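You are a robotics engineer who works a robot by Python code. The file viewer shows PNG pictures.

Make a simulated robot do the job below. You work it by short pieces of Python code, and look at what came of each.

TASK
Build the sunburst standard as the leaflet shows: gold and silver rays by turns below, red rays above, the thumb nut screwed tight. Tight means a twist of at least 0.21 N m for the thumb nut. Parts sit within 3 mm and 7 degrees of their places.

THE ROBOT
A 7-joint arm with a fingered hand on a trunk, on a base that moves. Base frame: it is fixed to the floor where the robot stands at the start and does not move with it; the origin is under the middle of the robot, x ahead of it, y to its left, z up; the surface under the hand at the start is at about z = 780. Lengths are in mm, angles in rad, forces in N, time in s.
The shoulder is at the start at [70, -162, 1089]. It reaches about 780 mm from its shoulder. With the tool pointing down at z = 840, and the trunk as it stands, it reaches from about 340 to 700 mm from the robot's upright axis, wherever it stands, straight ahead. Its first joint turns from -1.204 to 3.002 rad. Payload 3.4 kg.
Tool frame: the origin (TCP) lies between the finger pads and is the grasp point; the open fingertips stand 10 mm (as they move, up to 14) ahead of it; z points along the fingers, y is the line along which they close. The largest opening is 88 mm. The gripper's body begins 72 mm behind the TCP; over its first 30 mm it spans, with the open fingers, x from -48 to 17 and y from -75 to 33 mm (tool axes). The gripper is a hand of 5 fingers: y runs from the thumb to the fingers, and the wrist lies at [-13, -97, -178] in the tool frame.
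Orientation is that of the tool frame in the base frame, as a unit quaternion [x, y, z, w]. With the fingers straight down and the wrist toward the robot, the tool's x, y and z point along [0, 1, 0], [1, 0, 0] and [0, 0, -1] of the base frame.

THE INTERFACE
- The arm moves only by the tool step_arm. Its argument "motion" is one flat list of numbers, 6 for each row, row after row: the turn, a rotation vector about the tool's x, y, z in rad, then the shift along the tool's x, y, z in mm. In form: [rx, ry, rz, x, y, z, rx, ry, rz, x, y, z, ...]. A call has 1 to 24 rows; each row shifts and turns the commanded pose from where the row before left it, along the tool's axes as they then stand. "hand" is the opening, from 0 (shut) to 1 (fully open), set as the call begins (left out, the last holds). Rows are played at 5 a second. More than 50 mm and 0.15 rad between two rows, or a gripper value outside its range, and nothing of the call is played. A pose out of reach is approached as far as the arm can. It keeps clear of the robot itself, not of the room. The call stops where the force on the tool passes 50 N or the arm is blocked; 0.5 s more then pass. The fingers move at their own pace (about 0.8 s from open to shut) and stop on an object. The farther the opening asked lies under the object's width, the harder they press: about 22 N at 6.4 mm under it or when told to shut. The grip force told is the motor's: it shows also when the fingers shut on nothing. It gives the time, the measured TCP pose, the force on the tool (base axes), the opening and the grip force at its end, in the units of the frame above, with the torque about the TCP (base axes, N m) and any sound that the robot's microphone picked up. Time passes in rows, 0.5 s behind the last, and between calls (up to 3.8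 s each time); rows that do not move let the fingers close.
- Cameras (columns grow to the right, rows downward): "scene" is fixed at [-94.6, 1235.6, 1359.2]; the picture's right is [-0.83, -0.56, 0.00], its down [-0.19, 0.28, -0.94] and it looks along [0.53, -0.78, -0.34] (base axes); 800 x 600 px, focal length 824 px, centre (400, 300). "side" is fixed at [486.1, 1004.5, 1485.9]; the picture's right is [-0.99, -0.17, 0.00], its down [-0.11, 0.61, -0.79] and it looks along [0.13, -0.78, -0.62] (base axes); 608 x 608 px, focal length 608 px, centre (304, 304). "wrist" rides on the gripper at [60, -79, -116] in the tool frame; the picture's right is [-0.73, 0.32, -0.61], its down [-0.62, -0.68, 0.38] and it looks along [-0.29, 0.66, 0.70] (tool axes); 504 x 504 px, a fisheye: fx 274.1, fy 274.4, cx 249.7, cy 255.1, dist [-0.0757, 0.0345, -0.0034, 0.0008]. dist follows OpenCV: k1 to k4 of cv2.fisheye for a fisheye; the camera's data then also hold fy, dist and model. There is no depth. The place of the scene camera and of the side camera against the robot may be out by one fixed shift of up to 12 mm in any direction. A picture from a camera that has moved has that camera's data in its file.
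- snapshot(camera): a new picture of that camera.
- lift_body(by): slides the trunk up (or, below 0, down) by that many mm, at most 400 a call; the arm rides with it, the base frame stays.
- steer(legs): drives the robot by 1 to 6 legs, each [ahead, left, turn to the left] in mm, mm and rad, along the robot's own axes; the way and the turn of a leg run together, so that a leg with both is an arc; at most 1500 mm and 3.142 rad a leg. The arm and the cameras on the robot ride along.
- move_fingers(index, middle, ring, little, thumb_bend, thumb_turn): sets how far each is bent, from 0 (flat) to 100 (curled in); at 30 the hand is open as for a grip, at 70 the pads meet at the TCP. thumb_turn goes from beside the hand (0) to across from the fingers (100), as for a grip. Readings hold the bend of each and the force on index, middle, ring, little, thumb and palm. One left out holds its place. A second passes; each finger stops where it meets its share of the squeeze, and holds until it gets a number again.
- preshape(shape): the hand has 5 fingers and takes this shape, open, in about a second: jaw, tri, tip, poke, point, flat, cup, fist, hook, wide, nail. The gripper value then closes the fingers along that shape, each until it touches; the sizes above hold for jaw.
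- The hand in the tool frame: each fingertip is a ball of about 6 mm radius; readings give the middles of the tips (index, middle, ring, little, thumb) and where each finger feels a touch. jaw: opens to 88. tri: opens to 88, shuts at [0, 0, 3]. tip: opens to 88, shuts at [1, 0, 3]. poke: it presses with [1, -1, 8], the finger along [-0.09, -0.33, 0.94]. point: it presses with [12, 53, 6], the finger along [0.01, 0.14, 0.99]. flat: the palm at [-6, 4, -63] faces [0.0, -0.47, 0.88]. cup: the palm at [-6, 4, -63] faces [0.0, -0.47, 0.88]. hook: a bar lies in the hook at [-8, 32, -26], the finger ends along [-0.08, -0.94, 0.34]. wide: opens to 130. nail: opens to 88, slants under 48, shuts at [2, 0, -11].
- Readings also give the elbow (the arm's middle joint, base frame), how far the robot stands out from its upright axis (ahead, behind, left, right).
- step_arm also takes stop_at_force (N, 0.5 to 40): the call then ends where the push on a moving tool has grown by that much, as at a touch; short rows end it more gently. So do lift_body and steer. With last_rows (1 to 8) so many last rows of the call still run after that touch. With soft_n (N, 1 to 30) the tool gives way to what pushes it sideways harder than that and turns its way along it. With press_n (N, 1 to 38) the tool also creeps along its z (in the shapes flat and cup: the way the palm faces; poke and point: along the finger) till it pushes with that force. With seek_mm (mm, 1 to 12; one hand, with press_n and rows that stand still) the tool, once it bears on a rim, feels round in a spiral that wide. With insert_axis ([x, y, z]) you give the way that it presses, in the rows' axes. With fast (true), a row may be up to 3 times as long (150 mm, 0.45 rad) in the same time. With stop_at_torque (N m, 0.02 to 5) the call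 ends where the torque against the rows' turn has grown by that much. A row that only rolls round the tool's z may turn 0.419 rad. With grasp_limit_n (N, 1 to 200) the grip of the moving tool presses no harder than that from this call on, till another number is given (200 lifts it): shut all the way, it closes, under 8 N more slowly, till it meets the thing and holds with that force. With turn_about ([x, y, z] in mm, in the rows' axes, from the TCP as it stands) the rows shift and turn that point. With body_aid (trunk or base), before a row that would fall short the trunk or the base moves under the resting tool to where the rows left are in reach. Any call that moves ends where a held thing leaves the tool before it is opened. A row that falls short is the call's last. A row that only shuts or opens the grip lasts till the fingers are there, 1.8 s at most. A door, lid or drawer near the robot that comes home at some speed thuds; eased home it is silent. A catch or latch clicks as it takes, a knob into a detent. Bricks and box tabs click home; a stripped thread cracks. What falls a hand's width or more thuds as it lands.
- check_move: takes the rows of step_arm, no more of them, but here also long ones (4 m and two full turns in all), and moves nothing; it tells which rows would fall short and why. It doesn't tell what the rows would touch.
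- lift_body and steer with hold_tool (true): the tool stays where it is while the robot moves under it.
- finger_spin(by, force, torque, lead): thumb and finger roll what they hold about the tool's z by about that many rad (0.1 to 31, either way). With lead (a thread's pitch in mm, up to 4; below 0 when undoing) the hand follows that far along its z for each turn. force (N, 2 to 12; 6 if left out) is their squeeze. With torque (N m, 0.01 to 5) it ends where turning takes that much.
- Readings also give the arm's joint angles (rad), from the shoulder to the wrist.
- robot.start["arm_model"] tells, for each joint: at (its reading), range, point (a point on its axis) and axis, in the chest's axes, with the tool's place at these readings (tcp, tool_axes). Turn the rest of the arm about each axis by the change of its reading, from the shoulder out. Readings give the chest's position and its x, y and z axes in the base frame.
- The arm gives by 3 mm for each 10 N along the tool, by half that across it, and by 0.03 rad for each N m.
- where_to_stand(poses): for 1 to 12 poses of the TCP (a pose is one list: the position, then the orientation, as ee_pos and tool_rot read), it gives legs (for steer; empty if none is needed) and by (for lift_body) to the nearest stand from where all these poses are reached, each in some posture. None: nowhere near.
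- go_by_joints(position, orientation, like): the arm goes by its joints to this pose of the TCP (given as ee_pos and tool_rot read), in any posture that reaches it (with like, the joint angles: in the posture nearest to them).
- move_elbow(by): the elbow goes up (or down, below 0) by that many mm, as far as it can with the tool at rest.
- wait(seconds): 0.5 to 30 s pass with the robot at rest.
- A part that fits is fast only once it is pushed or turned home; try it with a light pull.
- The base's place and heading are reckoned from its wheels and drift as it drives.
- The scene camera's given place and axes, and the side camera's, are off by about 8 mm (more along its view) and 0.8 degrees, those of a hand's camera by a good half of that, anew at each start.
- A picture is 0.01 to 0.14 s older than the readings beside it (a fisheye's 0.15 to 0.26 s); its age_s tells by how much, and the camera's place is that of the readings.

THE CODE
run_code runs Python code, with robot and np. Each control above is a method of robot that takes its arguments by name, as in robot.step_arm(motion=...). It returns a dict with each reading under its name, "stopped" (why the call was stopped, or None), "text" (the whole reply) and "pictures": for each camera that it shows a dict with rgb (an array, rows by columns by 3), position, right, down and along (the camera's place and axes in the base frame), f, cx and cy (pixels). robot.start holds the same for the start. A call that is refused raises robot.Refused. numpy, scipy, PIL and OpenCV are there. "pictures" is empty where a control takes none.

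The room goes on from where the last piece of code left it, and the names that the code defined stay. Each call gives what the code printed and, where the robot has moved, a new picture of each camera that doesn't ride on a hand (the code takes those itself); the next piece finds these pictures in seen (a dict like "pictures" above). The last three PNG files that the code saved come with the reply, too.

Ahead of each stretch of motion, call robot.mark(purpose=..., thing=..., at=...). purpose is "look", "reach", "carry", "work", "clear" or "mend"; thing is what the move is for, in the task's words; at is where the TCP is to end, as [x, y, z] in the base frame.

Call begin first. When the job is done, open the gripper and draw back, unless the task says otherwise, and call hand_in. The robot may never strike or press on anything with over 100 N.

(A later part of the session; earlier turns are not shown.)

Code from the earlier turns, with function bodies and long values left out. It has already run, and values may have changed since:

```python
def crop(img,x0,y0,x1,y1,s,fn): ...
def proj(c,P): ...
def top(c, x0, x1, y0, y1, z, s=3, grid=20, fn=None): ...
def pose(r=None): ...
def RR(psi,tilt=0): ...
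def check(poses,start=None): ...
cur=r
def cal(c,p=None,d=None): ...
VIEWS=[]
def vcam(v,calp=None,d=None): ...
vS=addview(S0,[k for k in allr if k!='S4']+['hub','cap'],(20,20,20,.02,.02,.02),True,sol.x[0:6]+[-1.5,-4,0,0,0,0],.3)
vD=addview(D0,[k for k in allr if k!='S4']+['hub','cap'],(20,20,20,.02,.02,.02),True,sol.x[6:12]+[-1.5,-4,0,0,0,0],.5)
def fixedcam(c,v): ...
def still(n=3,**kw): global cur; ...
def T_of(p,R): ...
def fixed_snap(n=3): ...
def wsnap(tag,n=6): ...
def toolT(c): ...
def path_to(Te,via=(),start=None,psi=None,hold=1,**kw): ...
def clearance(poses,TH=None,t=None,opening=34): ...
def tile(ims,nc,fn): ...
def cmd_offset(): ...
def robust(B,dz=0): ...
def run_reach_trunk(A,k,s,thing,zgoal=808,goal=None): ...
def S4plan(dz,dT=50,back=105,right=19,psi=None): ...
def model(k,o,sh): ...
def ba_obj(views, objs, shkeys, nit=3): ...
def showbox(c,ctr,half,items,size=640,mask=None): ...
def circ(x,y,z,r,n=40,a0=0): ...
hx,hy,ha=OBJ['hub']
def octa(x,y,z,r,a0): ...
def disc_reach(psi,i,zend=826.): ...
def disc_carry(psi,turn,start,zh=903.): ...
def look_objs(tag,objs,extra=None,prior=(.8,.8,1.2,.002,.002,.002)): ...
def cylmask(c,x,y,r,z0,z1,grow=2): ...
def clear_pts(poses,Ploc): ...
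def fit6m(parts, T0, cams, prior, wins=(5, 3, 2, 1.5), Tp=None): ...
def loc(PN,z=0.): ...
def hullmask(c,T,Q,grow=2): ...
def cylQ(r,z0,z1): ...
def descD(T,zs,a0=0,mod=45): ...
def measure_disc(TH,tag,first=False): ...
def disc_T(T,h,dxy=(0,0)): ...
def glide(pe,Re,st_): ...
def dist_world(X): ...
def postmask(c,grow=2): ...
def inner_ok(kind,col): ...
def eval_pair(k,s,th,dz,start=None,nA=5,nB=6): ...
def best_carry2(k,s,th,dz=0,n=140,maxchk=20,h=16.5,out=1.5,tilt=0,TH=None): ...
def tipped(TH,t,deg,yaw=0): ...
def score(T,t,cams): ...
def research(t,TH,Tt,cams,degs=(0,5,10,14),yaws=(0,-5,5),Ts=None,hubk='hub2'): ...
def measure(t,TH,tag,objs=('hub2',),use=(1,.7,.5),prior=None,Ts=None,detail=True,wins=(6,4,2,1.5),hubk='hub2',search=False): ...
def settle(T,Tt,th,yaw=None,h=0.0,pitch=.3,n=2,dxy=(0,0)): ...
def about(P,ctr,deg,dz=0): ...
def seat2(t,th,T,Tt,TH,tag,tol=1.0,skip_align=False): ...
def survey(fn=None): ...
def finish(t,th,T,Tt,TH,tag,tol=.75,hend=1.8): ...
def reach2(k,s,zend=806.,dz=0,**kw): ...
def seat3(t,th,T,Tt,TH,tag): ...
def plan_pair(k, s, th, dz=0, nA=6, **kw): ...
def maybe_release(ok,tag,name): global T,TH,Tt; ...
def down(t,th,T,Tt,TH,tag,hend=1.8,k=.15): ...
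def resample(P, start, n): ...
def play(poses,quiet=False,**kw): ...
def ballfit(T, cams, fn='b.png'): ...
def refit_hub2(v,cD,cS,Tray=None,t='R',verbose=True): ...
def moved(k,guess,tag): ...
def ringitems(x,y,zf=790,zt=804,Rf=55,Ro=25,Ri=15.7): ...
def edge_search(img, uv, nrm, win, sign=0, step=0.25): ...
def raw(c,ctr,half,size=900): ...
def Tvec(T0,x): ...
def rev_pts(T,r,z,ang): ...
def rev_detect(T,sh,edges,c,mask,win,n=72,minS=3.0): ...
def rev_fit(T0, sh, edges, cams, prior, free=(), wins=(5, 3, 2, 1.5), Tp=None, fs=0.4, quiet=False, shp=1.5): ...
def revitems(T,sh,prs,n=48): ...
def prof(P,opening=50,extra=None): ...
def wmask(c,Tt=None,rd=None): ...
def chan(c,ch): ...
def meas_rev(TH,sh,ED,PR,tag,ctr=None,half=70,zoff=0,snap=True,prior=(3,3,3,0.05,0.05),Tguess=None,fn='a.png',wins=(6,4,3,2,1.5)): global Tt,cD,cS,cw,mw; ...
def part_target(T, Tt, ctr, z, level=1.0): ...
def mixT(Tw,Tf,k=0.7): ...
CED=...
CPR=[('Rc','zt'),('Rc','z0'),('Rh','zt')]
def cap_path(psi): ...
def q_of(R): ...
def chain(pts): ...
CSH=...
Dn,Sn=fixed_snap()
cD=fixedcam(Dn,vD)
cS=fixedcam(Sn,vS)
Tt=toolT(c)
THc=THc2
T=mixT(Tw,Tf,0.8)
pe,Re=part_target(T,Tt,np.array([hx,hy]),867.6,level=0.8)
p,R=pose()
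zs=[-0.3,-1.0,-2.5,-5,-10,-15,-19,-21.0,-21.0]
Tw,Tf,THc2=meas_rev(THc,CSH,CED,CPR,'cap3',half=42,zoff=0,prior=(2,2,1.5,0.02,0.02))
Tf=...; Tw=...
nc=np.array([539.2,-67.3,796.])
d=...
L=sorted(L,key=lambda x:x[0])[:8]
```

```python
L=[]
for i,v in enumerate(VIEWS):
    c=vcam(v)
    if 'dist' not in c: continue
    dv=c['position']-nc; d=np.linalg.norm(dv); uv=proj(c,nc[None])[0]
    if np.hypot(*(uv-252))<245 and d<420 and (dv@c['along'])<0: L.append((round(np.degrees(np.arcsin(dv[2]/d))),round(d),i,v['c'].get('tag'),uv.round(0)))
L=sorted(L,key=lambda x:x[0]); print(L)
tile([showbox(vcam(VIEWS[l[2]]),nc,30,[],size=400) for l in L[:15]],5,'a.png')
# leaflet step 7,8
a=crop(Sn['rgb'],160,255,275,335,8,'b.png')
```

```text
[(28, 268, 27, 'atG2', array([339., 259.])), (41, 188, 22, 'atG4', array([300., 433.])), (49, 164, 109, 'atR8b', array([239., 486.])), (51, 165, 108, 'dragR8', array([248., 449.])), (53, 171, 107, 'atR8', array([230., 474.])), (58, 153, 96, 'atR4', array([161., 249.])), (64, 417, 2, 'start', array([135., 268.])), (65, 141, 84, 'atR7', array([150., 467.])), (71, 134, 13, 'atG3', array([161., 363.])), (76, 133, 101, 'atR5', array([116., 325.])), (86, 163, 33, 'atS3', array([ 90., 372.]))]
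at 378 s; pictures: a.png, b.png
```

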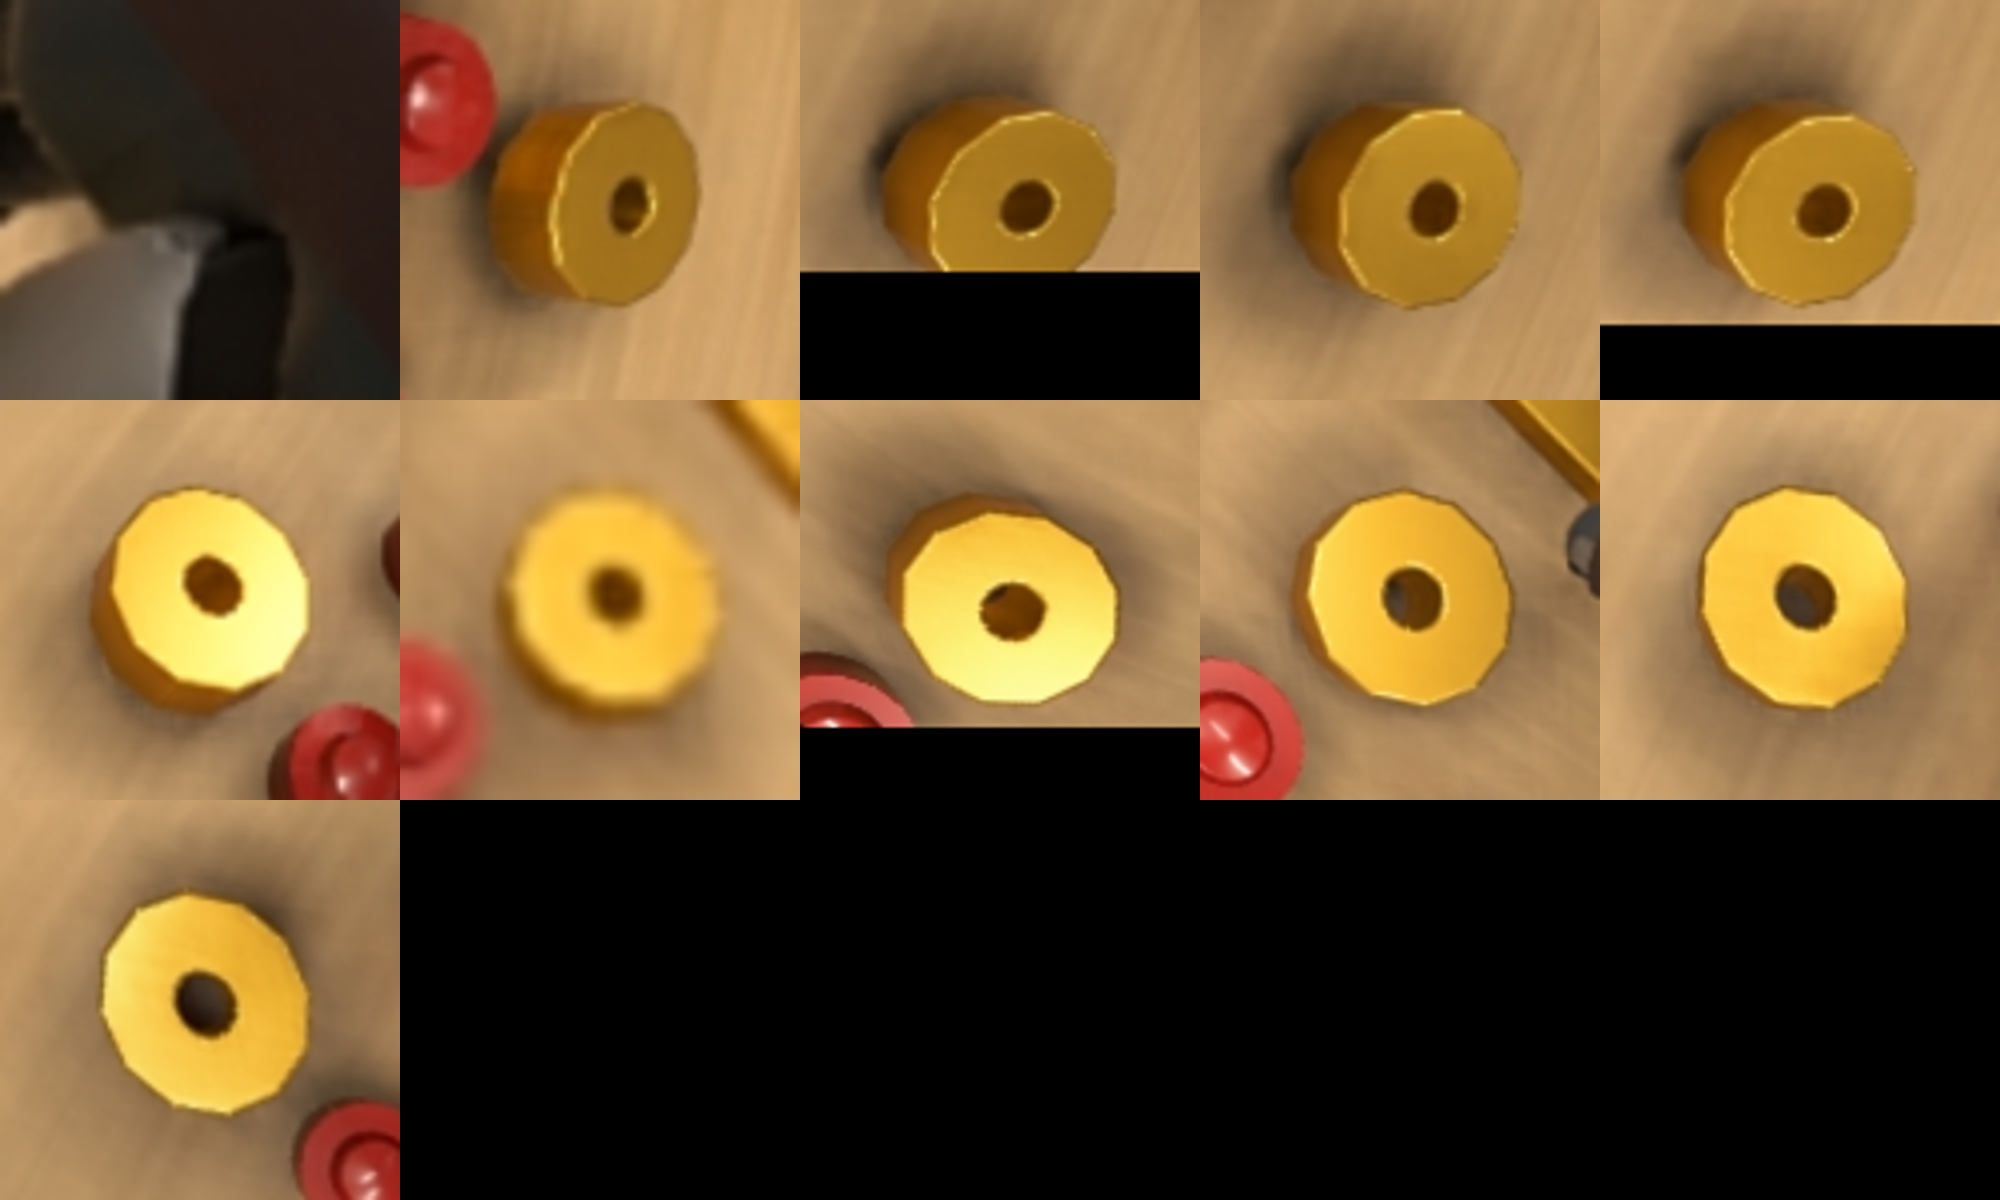

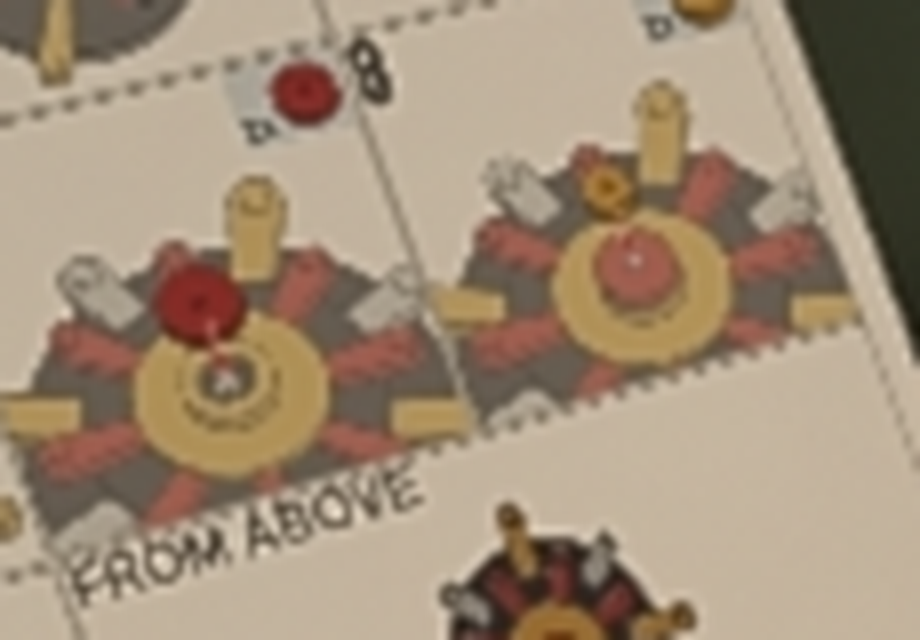

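```python
NSH=dict(Rn=15.7,Rh=4.5,z0=0.,zt=13.)
NED=[('Rn','zt','far',88,'Y',-1),('Rn','z0','near',70,'Y',-1,0.7),('Rn','zt','near',70,'L',-1,0.6),('Rh','zt','far',180,'L',+1,0.6)]
NPR=[('Rn','zt'),('Rn','z0'),('Rh','zt')]
Tn=T_of(np.array([539.2,-67.3,790.]),np.eye(3))
cs=[(vcam(VIEWS[i]),None,1) for i in (22,109,108,107,96,84,13,101,33)]
Tn,sh_,M=rev_fit(Tn,NSH,NED,cs,(3,3,4,1e-4,1e-4),free=('Rn','Rh','zt'),wins=(5,4,3,2,1.5),shp=3)
ims=[showbox(c,nc,26,revitems(Tn,sh_,NPR),size=480) for c,_,_ in cs[:6]]+[showbox(cS,nc,26,revitems(Tn,sh_,NPR),size=480),top(vcam(VIEWS[101]),515,563,-91,-43,Tn[2,3]+sh_['zt'],s=10,grid=8)]
tile(ims,4,'a.png')
# corner phase
for i in (101,33,13):
    c=vcam(VIEWS[i]); a=np.radians(np.arange(0,360,2.)); 
    uv=proj(c,rev_pts(Tn,sh_['Rn'],sh_['zt'],a)); o=proj(c,rev_pts(Tn,sh_['Rn']+1,sh_['zt'],a))-uv; k=np.linalg.norm(o,axis=1)
    s,g=edge_search(chan(c,'L'),uv,o/k[:,None],2.5,-1); s=s/k
    z=(s*np.exp(-12j*a)).mean(); print(i,'corner az',(np.degrees(-np.angle(z))/12)%30,abs(z)*2,s.mean())
```

```text
pos [539.35 -67.31 790.32] tilt [-0.  0.] sd [0.02 0.02 0.1 ] {'Rn': np.float64(15.74), 'Rh': np.float64(4.43), 'zt': np.float64(10.63)} [(161, 0.46), (137, 0.38), (70, 0.77), (162, 0.21), (160, 0.31), (151, 0.22), (161, 0.33), (162, 0.26), (155, 0.26)]
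101 corner az 2.127681250145272 0.22031386268299868 -0.4247573752224354
33 corner az 1.8880485234034812 0.1752169145632485 -0.5106851861113085
13 corner az 1.8080439753164723 0.18933908336044744 -0.45313490191383
at 378 s; pictures: a.png
```

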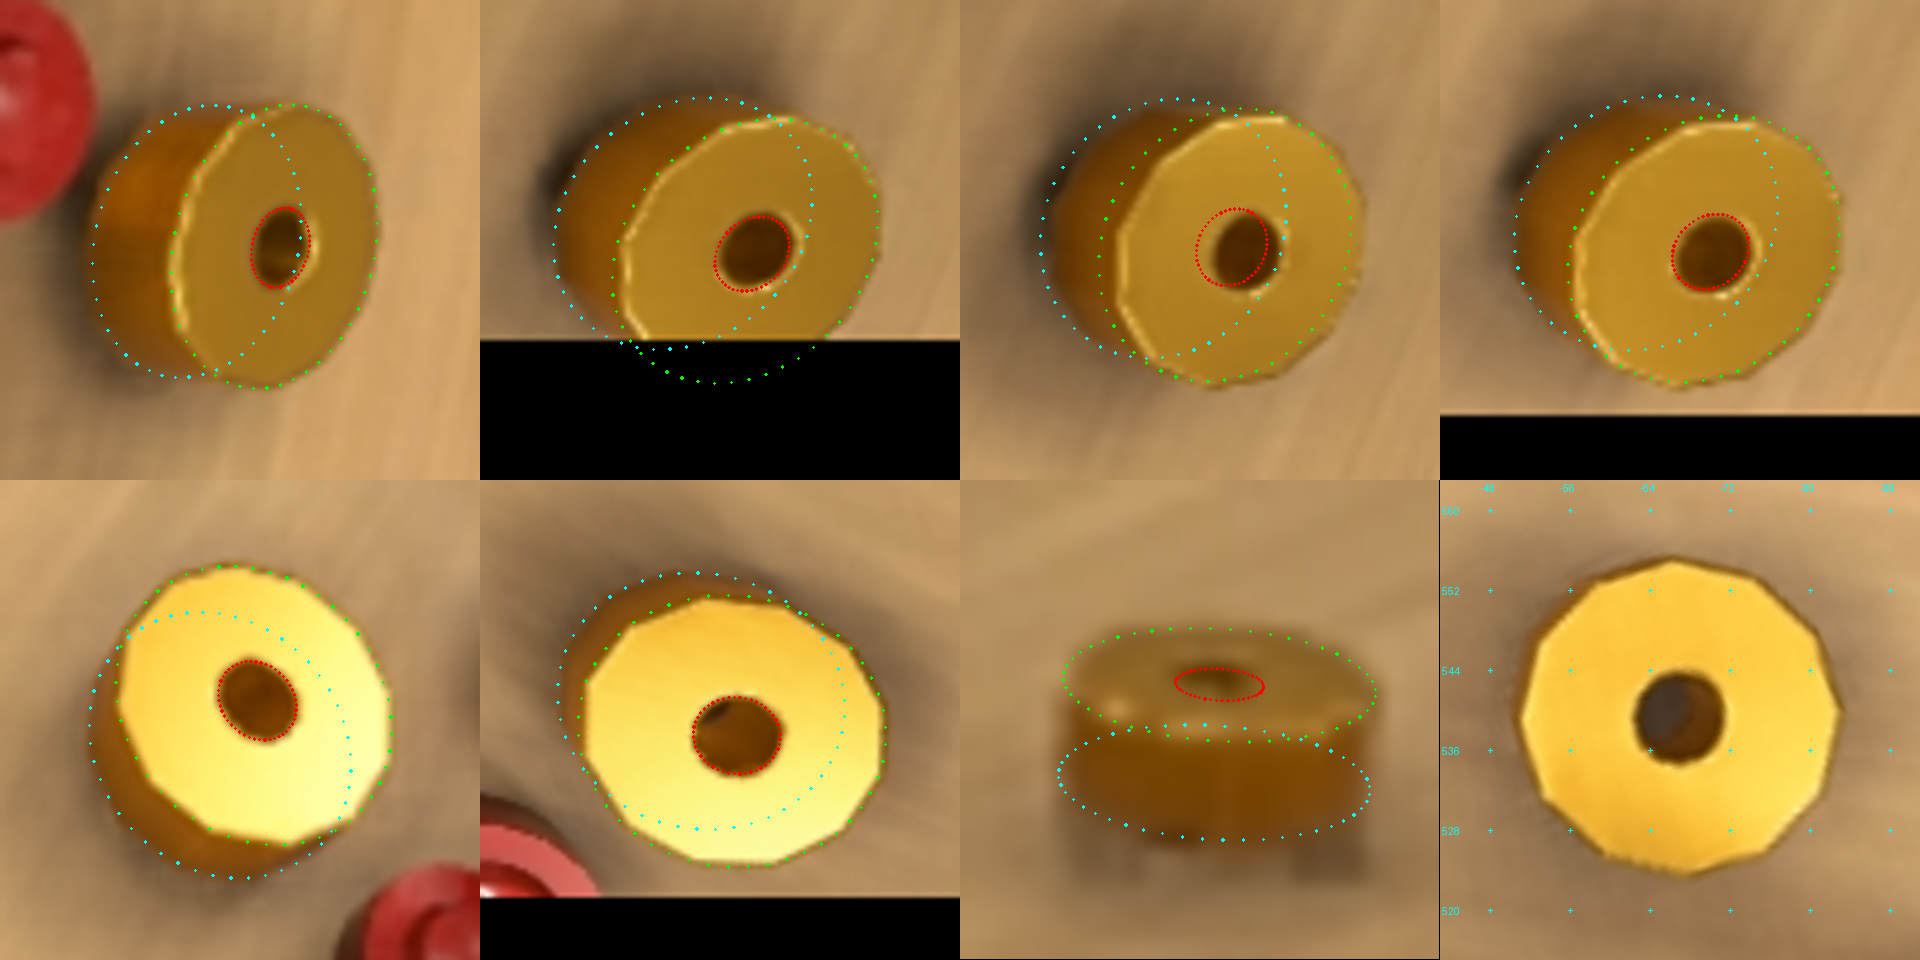

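```python
NSH=dict(Rn=15.7,Rh=4.45,z0=0.,zt=10.8)
Tn=T_of(np.array([539.35,-67.3,790.3]),np.eye(3))
p0,R0=pose()
psi=-13
pe=np.array([539.35,-67.3,828.])
P=path_to(T_of(pe,RR(psi)),via=[(623.7,467.7,872,30),(622,458,893,29),(606,330,895,18),(566,80,868,-3)],psi=psi,hold=1)
P=[(p0+[0,0,7],R0)]+list(P)
c_=check(list(P)+[(np.array([539.35,-67.3,798.]),RR(psi))]); print(len(P),'check:',c_,clearance(P,opening=60)); print([tuple(p.round(0)) for p,_ in P[:5]])
if not c_:
    robot.mark(purpose='reach',thing='thumb nut',at=[539.35,-67.3,798.6])
    r=play(P)
    r=robot.preshape(shape='tip'); cur=r; print(r['text'])
    c=wsnap('atNut'); cw=cal(c); Tt=toolT(c); mw=wmask(cw,Tt)
    Dn,Sn=fixed_snap(); cD=fixedcam(Dn,vD); cS=fixedcam(Sn,vS)
    Tnw,_,_=rev_fit(Tn,NSH,NED,[(cw,mw,1)],(3,3,1,1e-4,1e-4),wins=(7,5,3,2,1.5))
    print('in tool',(np.linalg.inv(Tt)@Tnw)[:3,3],cur['fingertips'])
    tile([showbox(cc,Tn[:3,3]+[0,0,20],60,revitems(Tnw,NSH,NPR),size=640) for cc in (cw,cD,cS)],3,'a.png')
```

```text
18 check:  {'post': 18, 'leaflet': 175, 'wall': 299}
[(np.float64(624.0), np.float64(468.0), np.float64(863.0)), (np.float64(623.0), np.float64(465.0), np.float64(875.0)), (np.float64(619.0), np.float64(434.0), np.float64(892.0)), (np.float64(614.0), np.float64(395.0), np.float64(894.0)), (np.float64(609.0), np.float64(356.0), np.float64(894.0))]
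t 382.6 pos [541.6 -66.9 830.4] psi -12.91 err [2.2 0.4 2.4] [0.04 0.32 0.09] F [-0.1, -0.1, 0.8] w 59.8 q [ 1.28  1.93 -2.49  1.74 -0.59 -0.39  2.53] zc 1247.8 stopped: None
time: 383.5
ee_pos: [541.8, -66.8, 830.4]
tool_rot: [0.782, 0.623, -0.002, -0.002]
contact_force: [-0.6, -0.9, 0.1]
moment: [0.03, 0.0, -0.03]
width: 78.4
finger_force: 0.0
shape: tip
bend: [31.0, 92.0, 95.0, 96.0, 33.0, 98.0]
finger forces: [0.0, 0.0, 0.2, 0.0, 0.0, 0.0]
fingertips: [[-0.2, 49.6, 1.8], [-6.5, -3.2, -38.2], [-20.9, -6.0, -45.8], [-30.4, -6.8, -51.7], [-0.5, -50.0, 0.8]]
joint angles: [1.281, 1.93, -2.491, 1.742, -0.586, -0.386, 2.532]
elbow: [347.9, -59.8, 1253.2]
trunk travel left (down, up): [-735.0, 205.0]
robot x, y, heading: [146.9, 346.0, 0.513]
stands out: [261.0, 261.0, 261.0, 607.0]
chest position: [146.4, 343.7, 1247.8]
chest axes: [[0.8715, 0.4905, 0.0008], [-0.4905, 0.8715, 0.0026], [0.0006, -0.0027, 1.0]]
  pos [540.65 -67.23 790.12] tilt [-0.  0.] sd [0.15 0.19 0.37] {} [(160, 0.16)]
in tool [-0.68196946 -0.78672046 40.28845238] [[-0.2, 49.6, 1.8], [-6.5, -3.2, -38.2], [-20.9, -6.0, -45.8], [-30.4, -6.8, -51.7], [-0.5, -50.0, 0.8]]
at 384 s; pictures: scene, side, a.png
```

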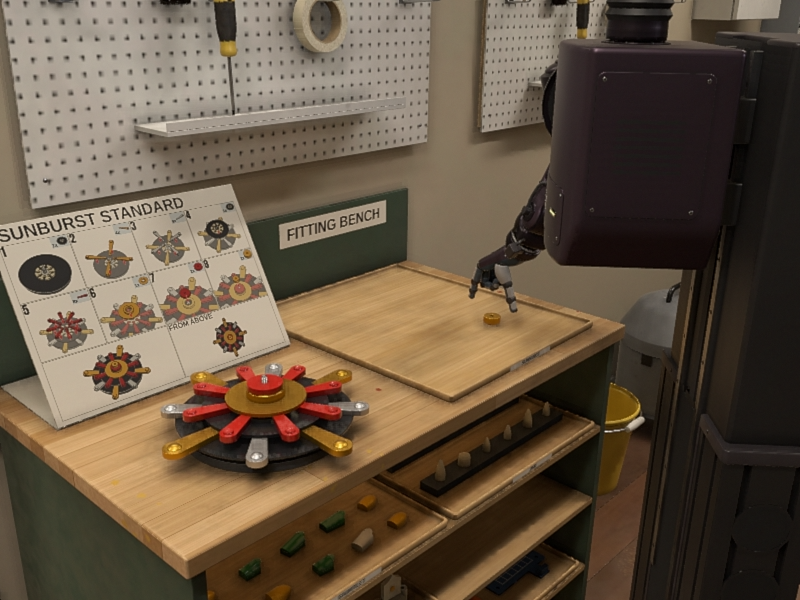

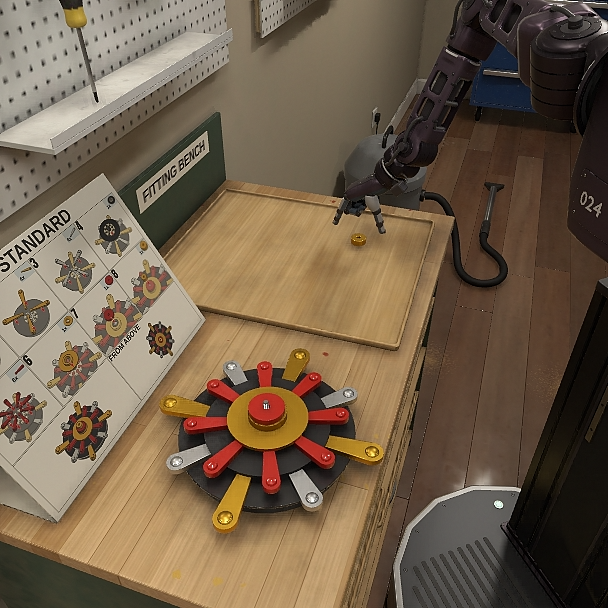

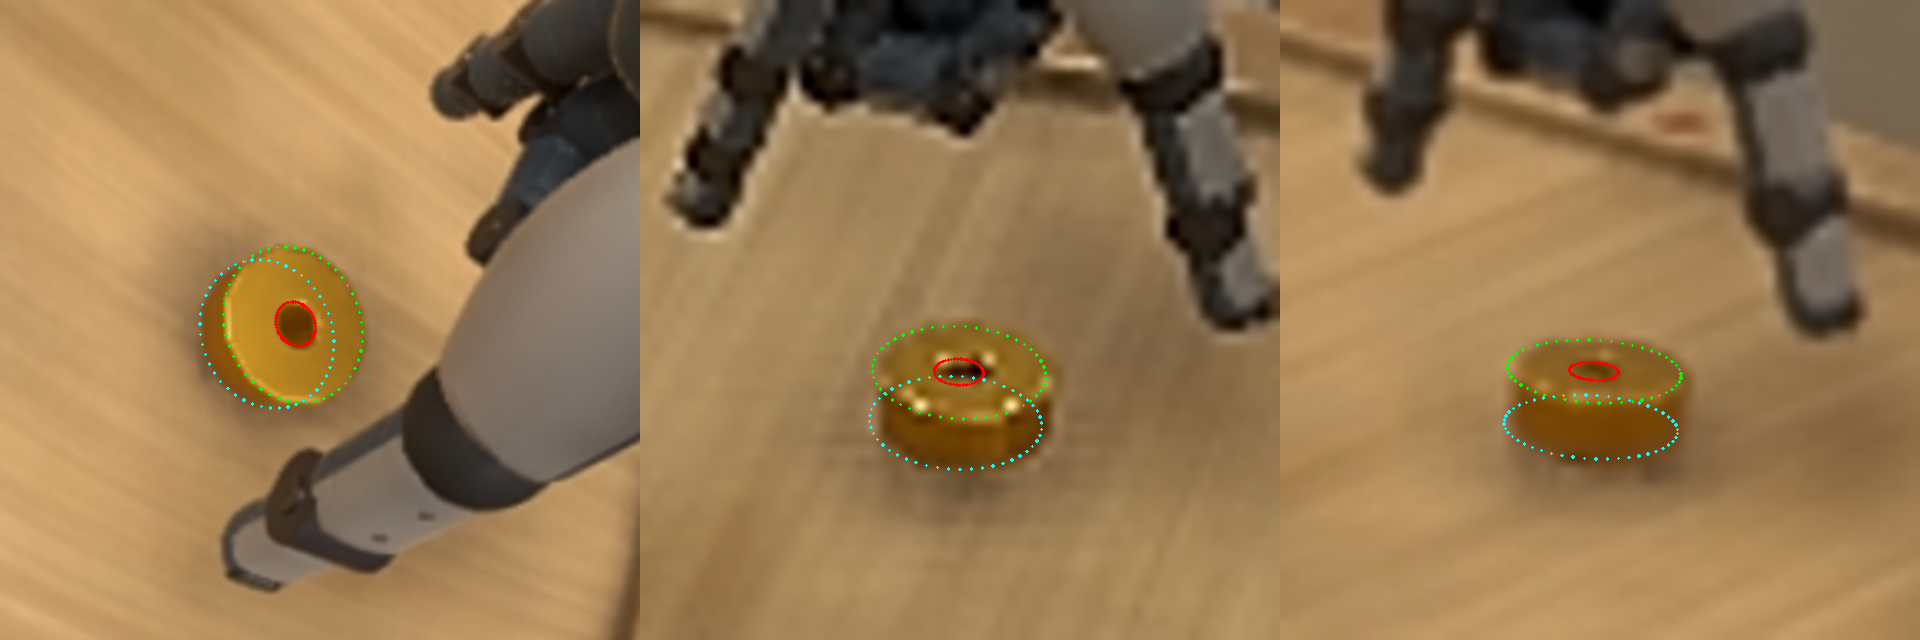

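```python
p,R=pose()
pe=p+R@np.array([-0.9,-0.6,40.3-8.5])
print(pe)
r=play(glide(pe,RR(-13),[(.6,.3),(1,.68),(1,.92),(1,1),(1,1)]),hand=0.48)
c=wsnap('atNut2'); cw=cal(c); Tt=toolT(c); mw=wmask(cw,Tt)
Dn,Sn=fixed_snap(); cD=fixedcam(Dn,vD); cS=fixedcam(Sn,vS)
Tnw,_,_=rev_fit(Tnw,NSH,NED,[(cw,mw,1)],(3,3,2,1e-4,1e-4),wins=(7,5,3,2,1.5))
print('in tool',(np.linalg.inv(Tt)@Tnw)[:3,3],cur['fingertips'],cur['finger forces'])
tile([showbox(cc,Tn[:3,3]+[0,0,10],40,revitems(Tnw,NSH,NPR) if cc is cw else [],size=640) for cc in (cw,cD,cS)],3,'a.png')
```

```text
[540.83528306 -67.52292527 798.60445471]
t 385.2 pos [539.6 -66.6 798.5] psi -12.98 err [-1.2  0.9 -0.1] [-0.16  0.02  0.02] F [0.3, -0.2, 0.4] w 41.3 q [ 1.1   1.69 -2.58  1.64 -0.82 -0.59  3.  ] zc 1249.8 stopped: None
  pos [539.13 -67.19 789.17] tilt [-0.  0.] sd [0.2  0.23 0.38] {} [(133, 0.19)]
in tool [-0.64946506 -0.32135207  9.33331739] [[0.4, 26.6, 2.9], [-6.8, -3.0, -39.7], [-20.9, -6.0, -45.8], [-30.4, -6.8, -51.7], [0.0, -27.2, 2.3]] [0.0, 0.1, 0.0, 0.0, 0.0, 0.1]
at 385 s; pictures: scene, side, a.png
```

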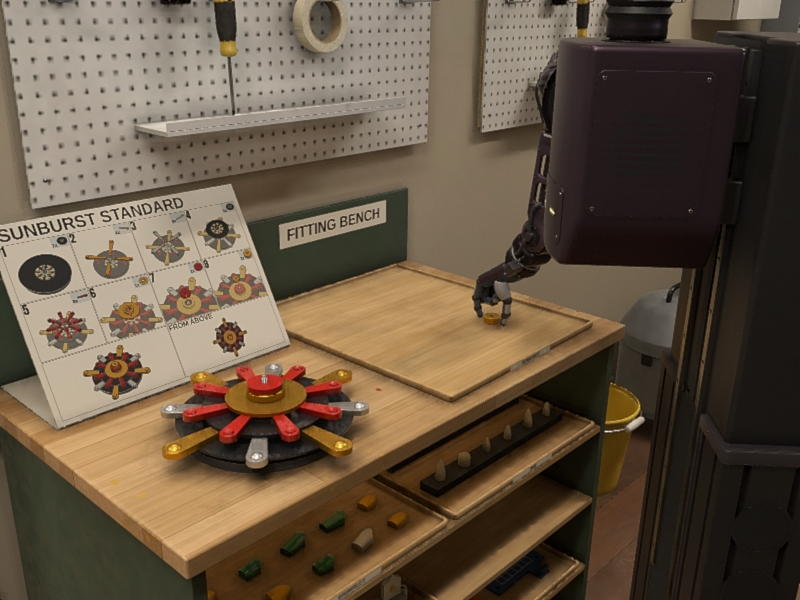

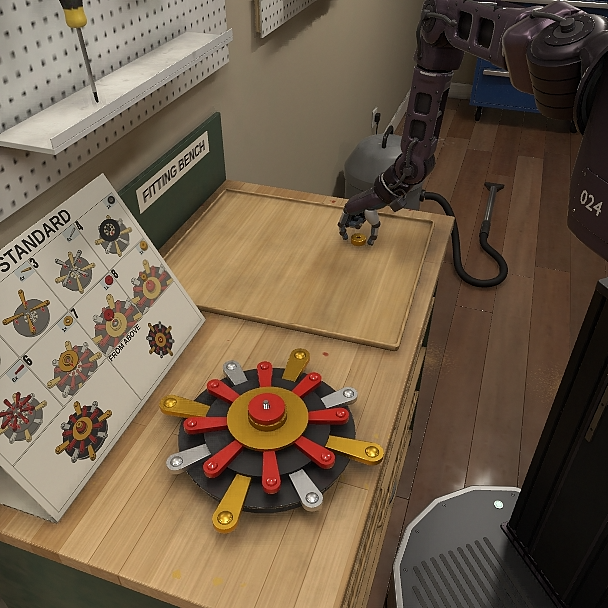

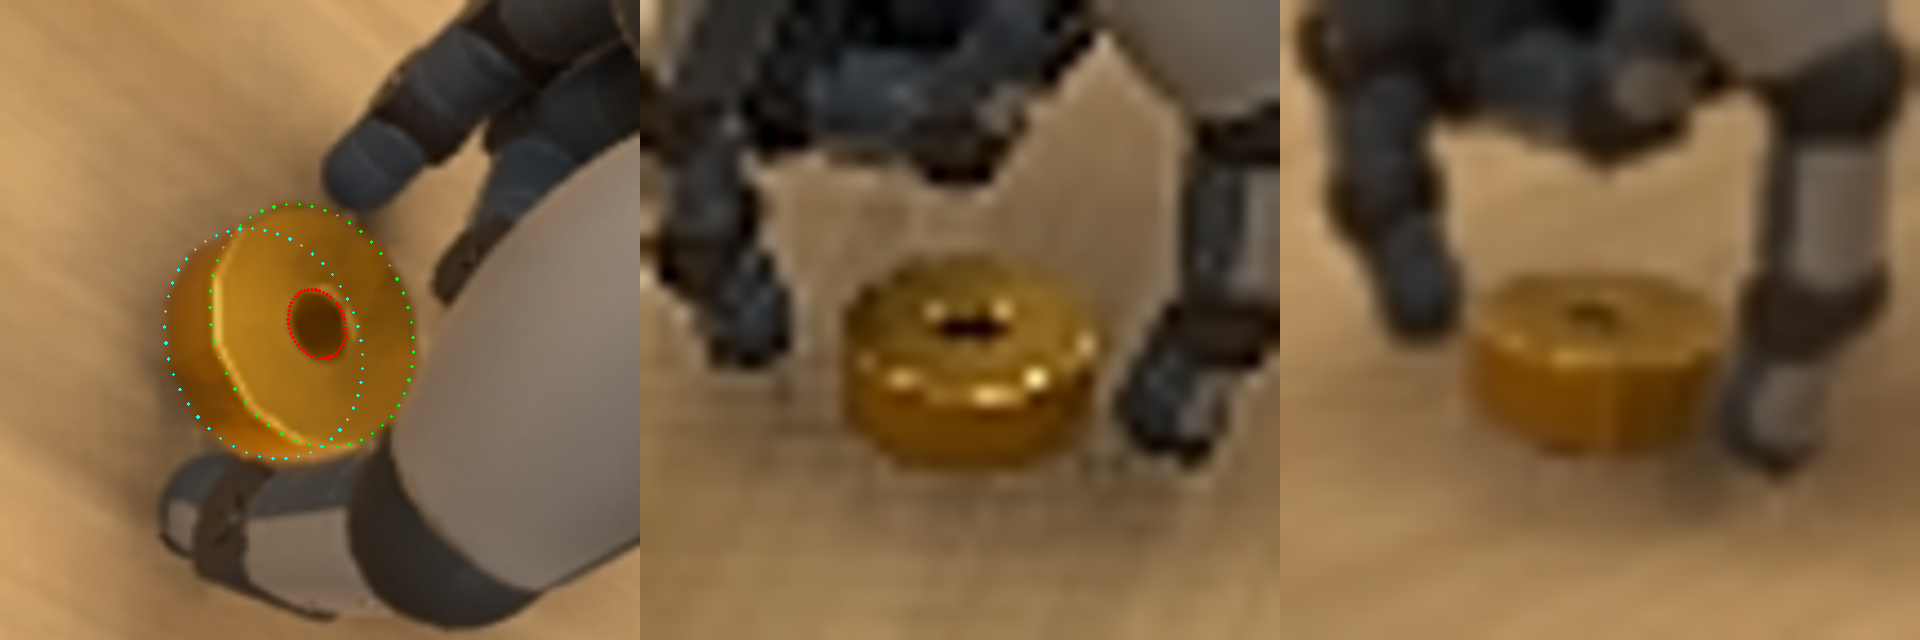

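```python
r=still(4,hand=0,grasp_limit_n=10)
Tw,Tf,THn=meas_rev(np.linalg.inv(Tt)@Tnw,NSH,NED,NPR,'gripNut',half=36,zoff=8,prior=(2,2,1.5,0.04,0.04))
p0,R0=pose()
for psi in (30,45,60):
    pe=np.array([hx,hy,889.])
    P=path_to(T_of(pe,RR(psi)),via=[(539.6,-66.6,815,-13),(543,-45,850,-11),(580,190,893,-13+(psi+13)*.5),(618,420,897,psi-4)],psi=psi,hold=2)
    print(psi,len(P),check(list(P)+[(pe-[0,0,20],RR(psi)),(pe-[0,0,20],RR(psi-30)),(pe-[0,0,20],RR(psi-60))])[:200],clearance(P,opening=32))
```

```text
t 387.3 [539.5, -66.6, 798.8] F [0.0, 0.1, 0.6] M [0.01, 0.01, 0.02] w 27.2 grip 4.3 [4.4, 0.0, 0.1, 0.0, 4.2, 0.0] tips [[0.7, 19.9, 2.8], [-6.7, -2.2, -46.8], [0.2, -21.3, 2.9]] touch [[-0.3, 15.8, 3.2], None, None, None, [0.0, -16.5, 3.1]] None {'mean force': [-0.05, -0.08, 0.34]}
wrist  pos [540.   -67.48 789.3 ] tilt [ 0.65 -0.05] sd [0.37 0.36 0.54] {} [(115, 0.15)]
fixed  pos [541.81 -69.01 790.52] tilt [0.47 0.55] sd [0.25 0.6  0.31] {} [(145, 0.13), (122, 0.14)]
  in hand [-0.72  0.69  9.5 ] [-0.001  0.011 -1.   ]  offset from post: wrist [ -86.66 -533.56] fixed [ -84.85 -535.1 ]
30 18  {'post': 16, 'leaflet': 193, 'wall': 307}
45 18  {'post': 14, 'leaflet': 195, 'wall': 304}
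60 18  {'post': 14, 'leaflet': 195, 'wall': 305}
at 387 s; pictures: scene, side, a.png
```

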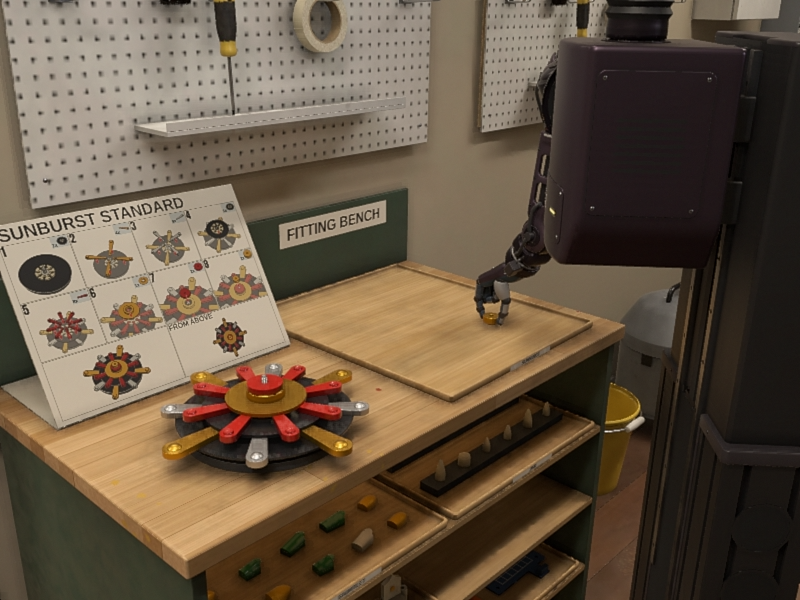

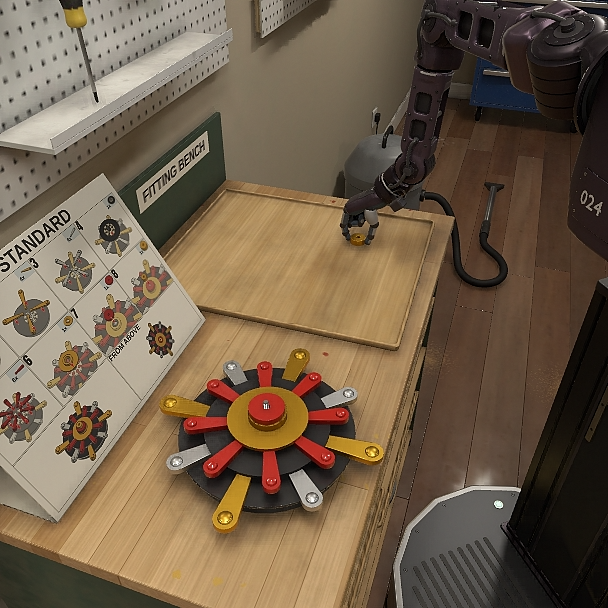

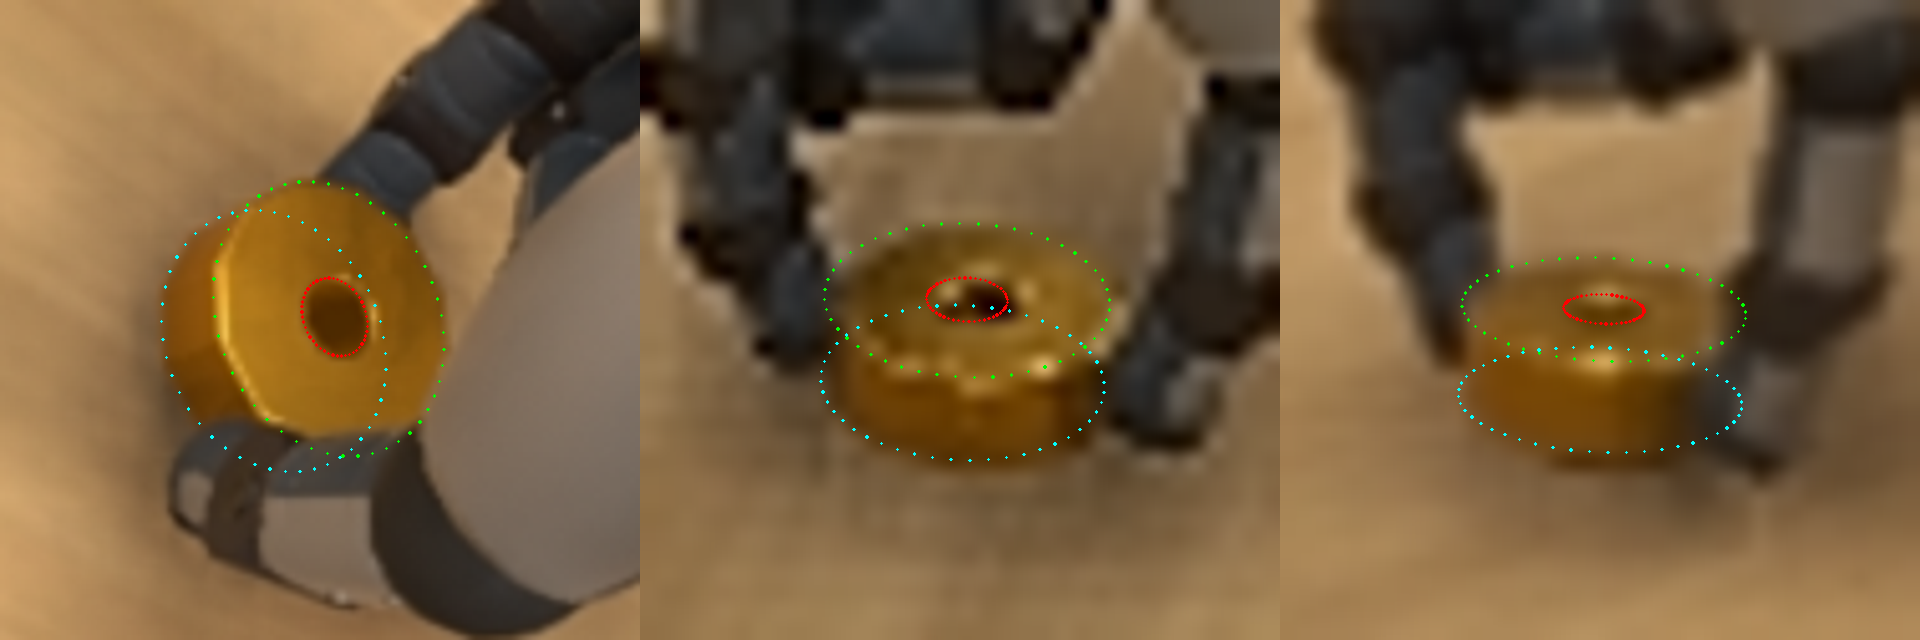

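```python
psi=35
pe=np.array([hx,hy,889.])
P=path_to(T_of(pe,RR(psi)),via=[(539.6,-66.6,815,-13),(543,-45,850,-11),(580,190,893,-13+(psi+13)*.5),(618,420,897,psi-4)],psi=psi,hold=2)
P=[(p0+[0,0,6],R0)]+list(P)
c_=check(P); print(len(P),c_)
if not c_:
    robot.mark(purpose='carry',thing='thumb nut',at=[hx,hy,876.])
    r=play(P)
    print(cur['finger forces'],cur['fingertips'],cur['finger_force'])
    Tw,Tf,THn2=meas_rev(THn,NSH,NED,NPR,'nutHover',half=42,zoff=-6,prior=(3,3,2,0.04,0.04))
```

```text
19 
t 392.0 pos [625.5 464.2 889.9] psi 35.08 err [-1.2 -1.9  0.9] [ 0.09 -0.57  0.08] F [0.2, -0.2, -1.9] w 26.7 q [ 1.04  0.86 -1.57  2.    0.44 -1.11  1.31] zc 1248.3 stopped: None
[7.9, 0.1, 0.0, 0.1, 7.7, 0.1] [[-0.6, 19.1, 3.6], [-7.6, -1.8, -49.0], [-20.7, -3.5, -55.1], [-30.4, -3.8, -59.2], [-0.3, -19.9, 2.5]] 9.9
wrist  pos [628.29 462.86 880.01] tilt [-0.7   0.09] sd [0.56 0.2  0.61] {} [(111, 0.25)]
fixed  pos [629.28 462.38 880.24] tilt [ 0.07 -0.3 ] sd [0.17 0.24 0.18] {} [(137, 0.18), (144, 0.25)]
  in hand [-2.67  1.43  9.91] [ 0.006 -0.001 -1.   ]  offset from post: wrist [ 1.63 -3.22] fixed [ 2.62 -3.7 ]
at 392 s; pictures: scene, side, a.png
```

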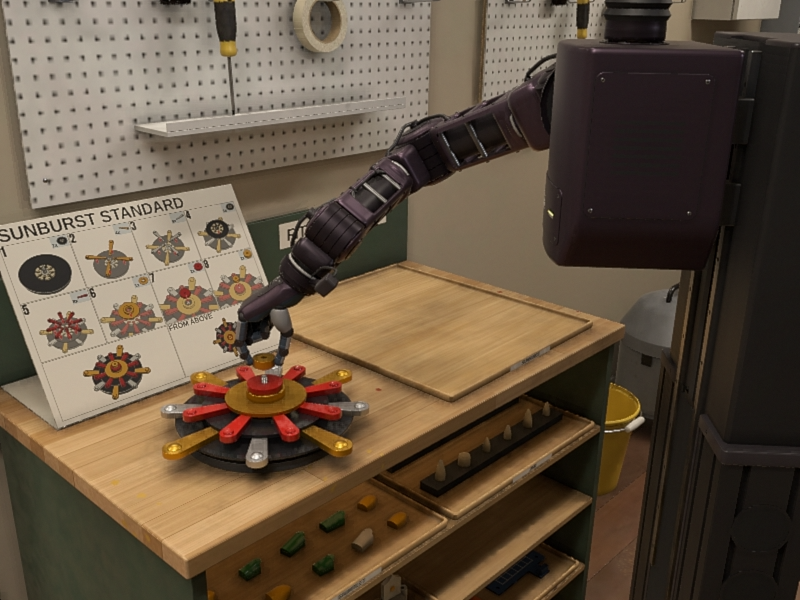

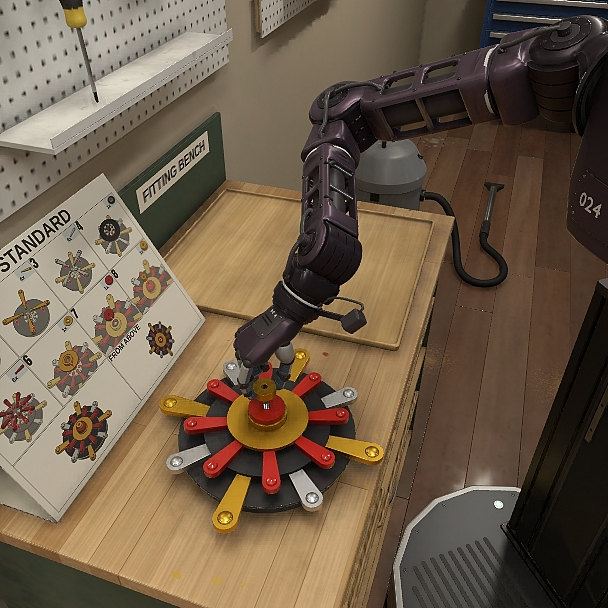

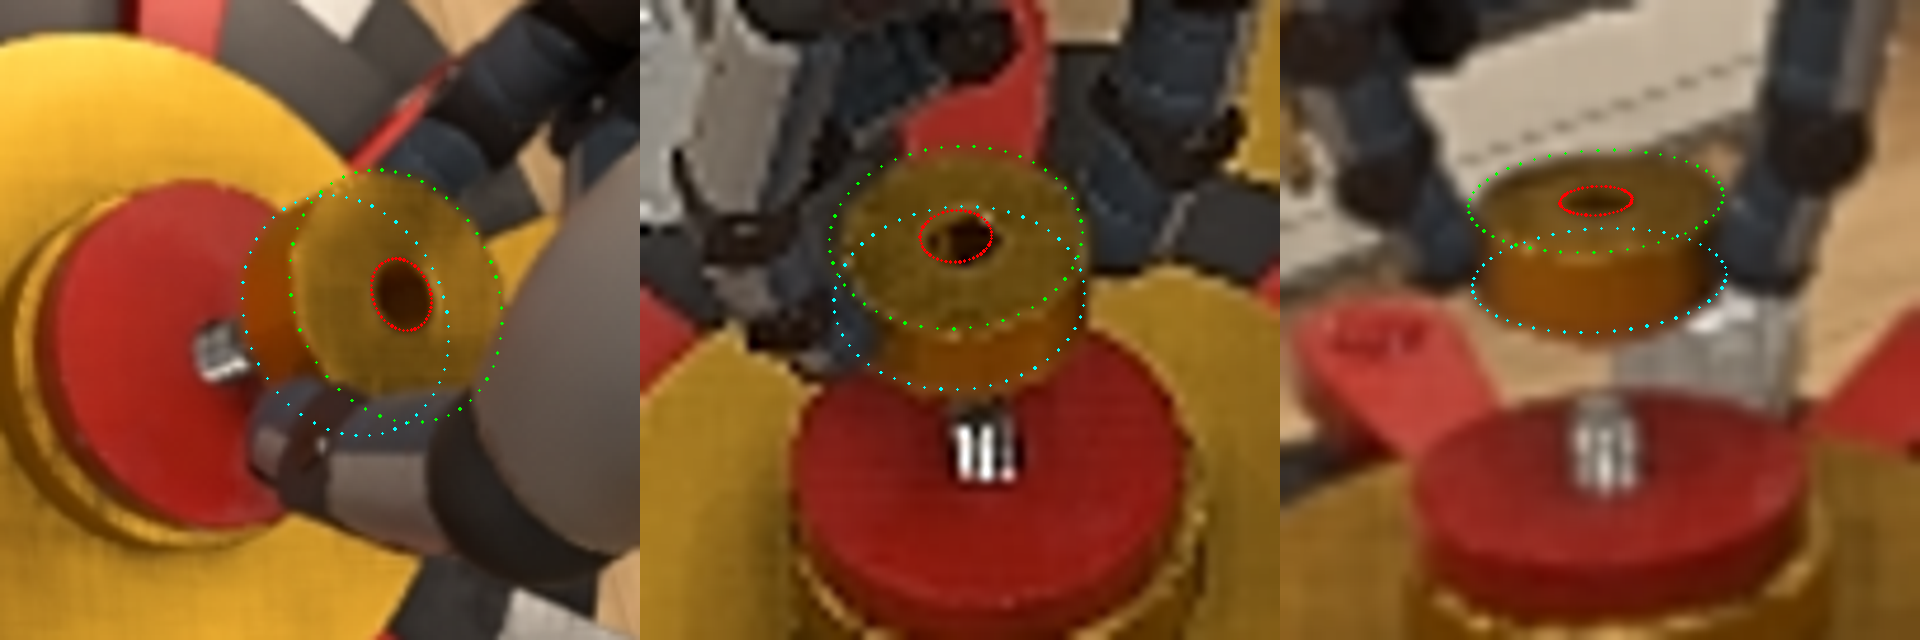

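```python
THn=THn2
T=mixT(Tw,Tf,0.85)
pe,Re=part_target(T,Tt,np.array([hx+0.2,hy-0.1]),871.5,level=0.6)
r=play(glide(pe,Re,[(.8,.35),(1.05,.8),(1.05,1),(1.05,1)]),stop_at_force=3)
Tw,Tf,THn2=meas_rev(THn,NSH,NED,NPR,'nut2',half=36,zoff=-2,prior=(2,2,1.5,0.02,0.02))
```

```text
t 393.1 pos [622.9 468.2 880.1] psi 35.13 err [-0.3  0.3 -1.1] [-0.2   0.32 -0.  ] F [-1.0, -0.9, -1.1] w 26.7 q [ 1.02  0.84 -1.57  1.97  0.43 -1.1   1.31] zc 1248.3 stopped: None
wrist  pos [625.37 466.84 870.69] tilt [-0.58  0.33] sd [0.51 0.16 0.58] {} [(113, 0.31)]
fixed  pos [626.94 465.9  871.29] tilt [-0.48  0.07] sd [0.16 0.21 0.17] {} [(136, 0.13), (138, 0.2)]
  in hand [-2.54  1.25  9.41] [ 0.011 -0.006 -1.   ]  offset from post: wrist [-1.29  0.76] fixed [ 0.28 -0.18]
at 393 s; pictures: scene, side, a.png
```

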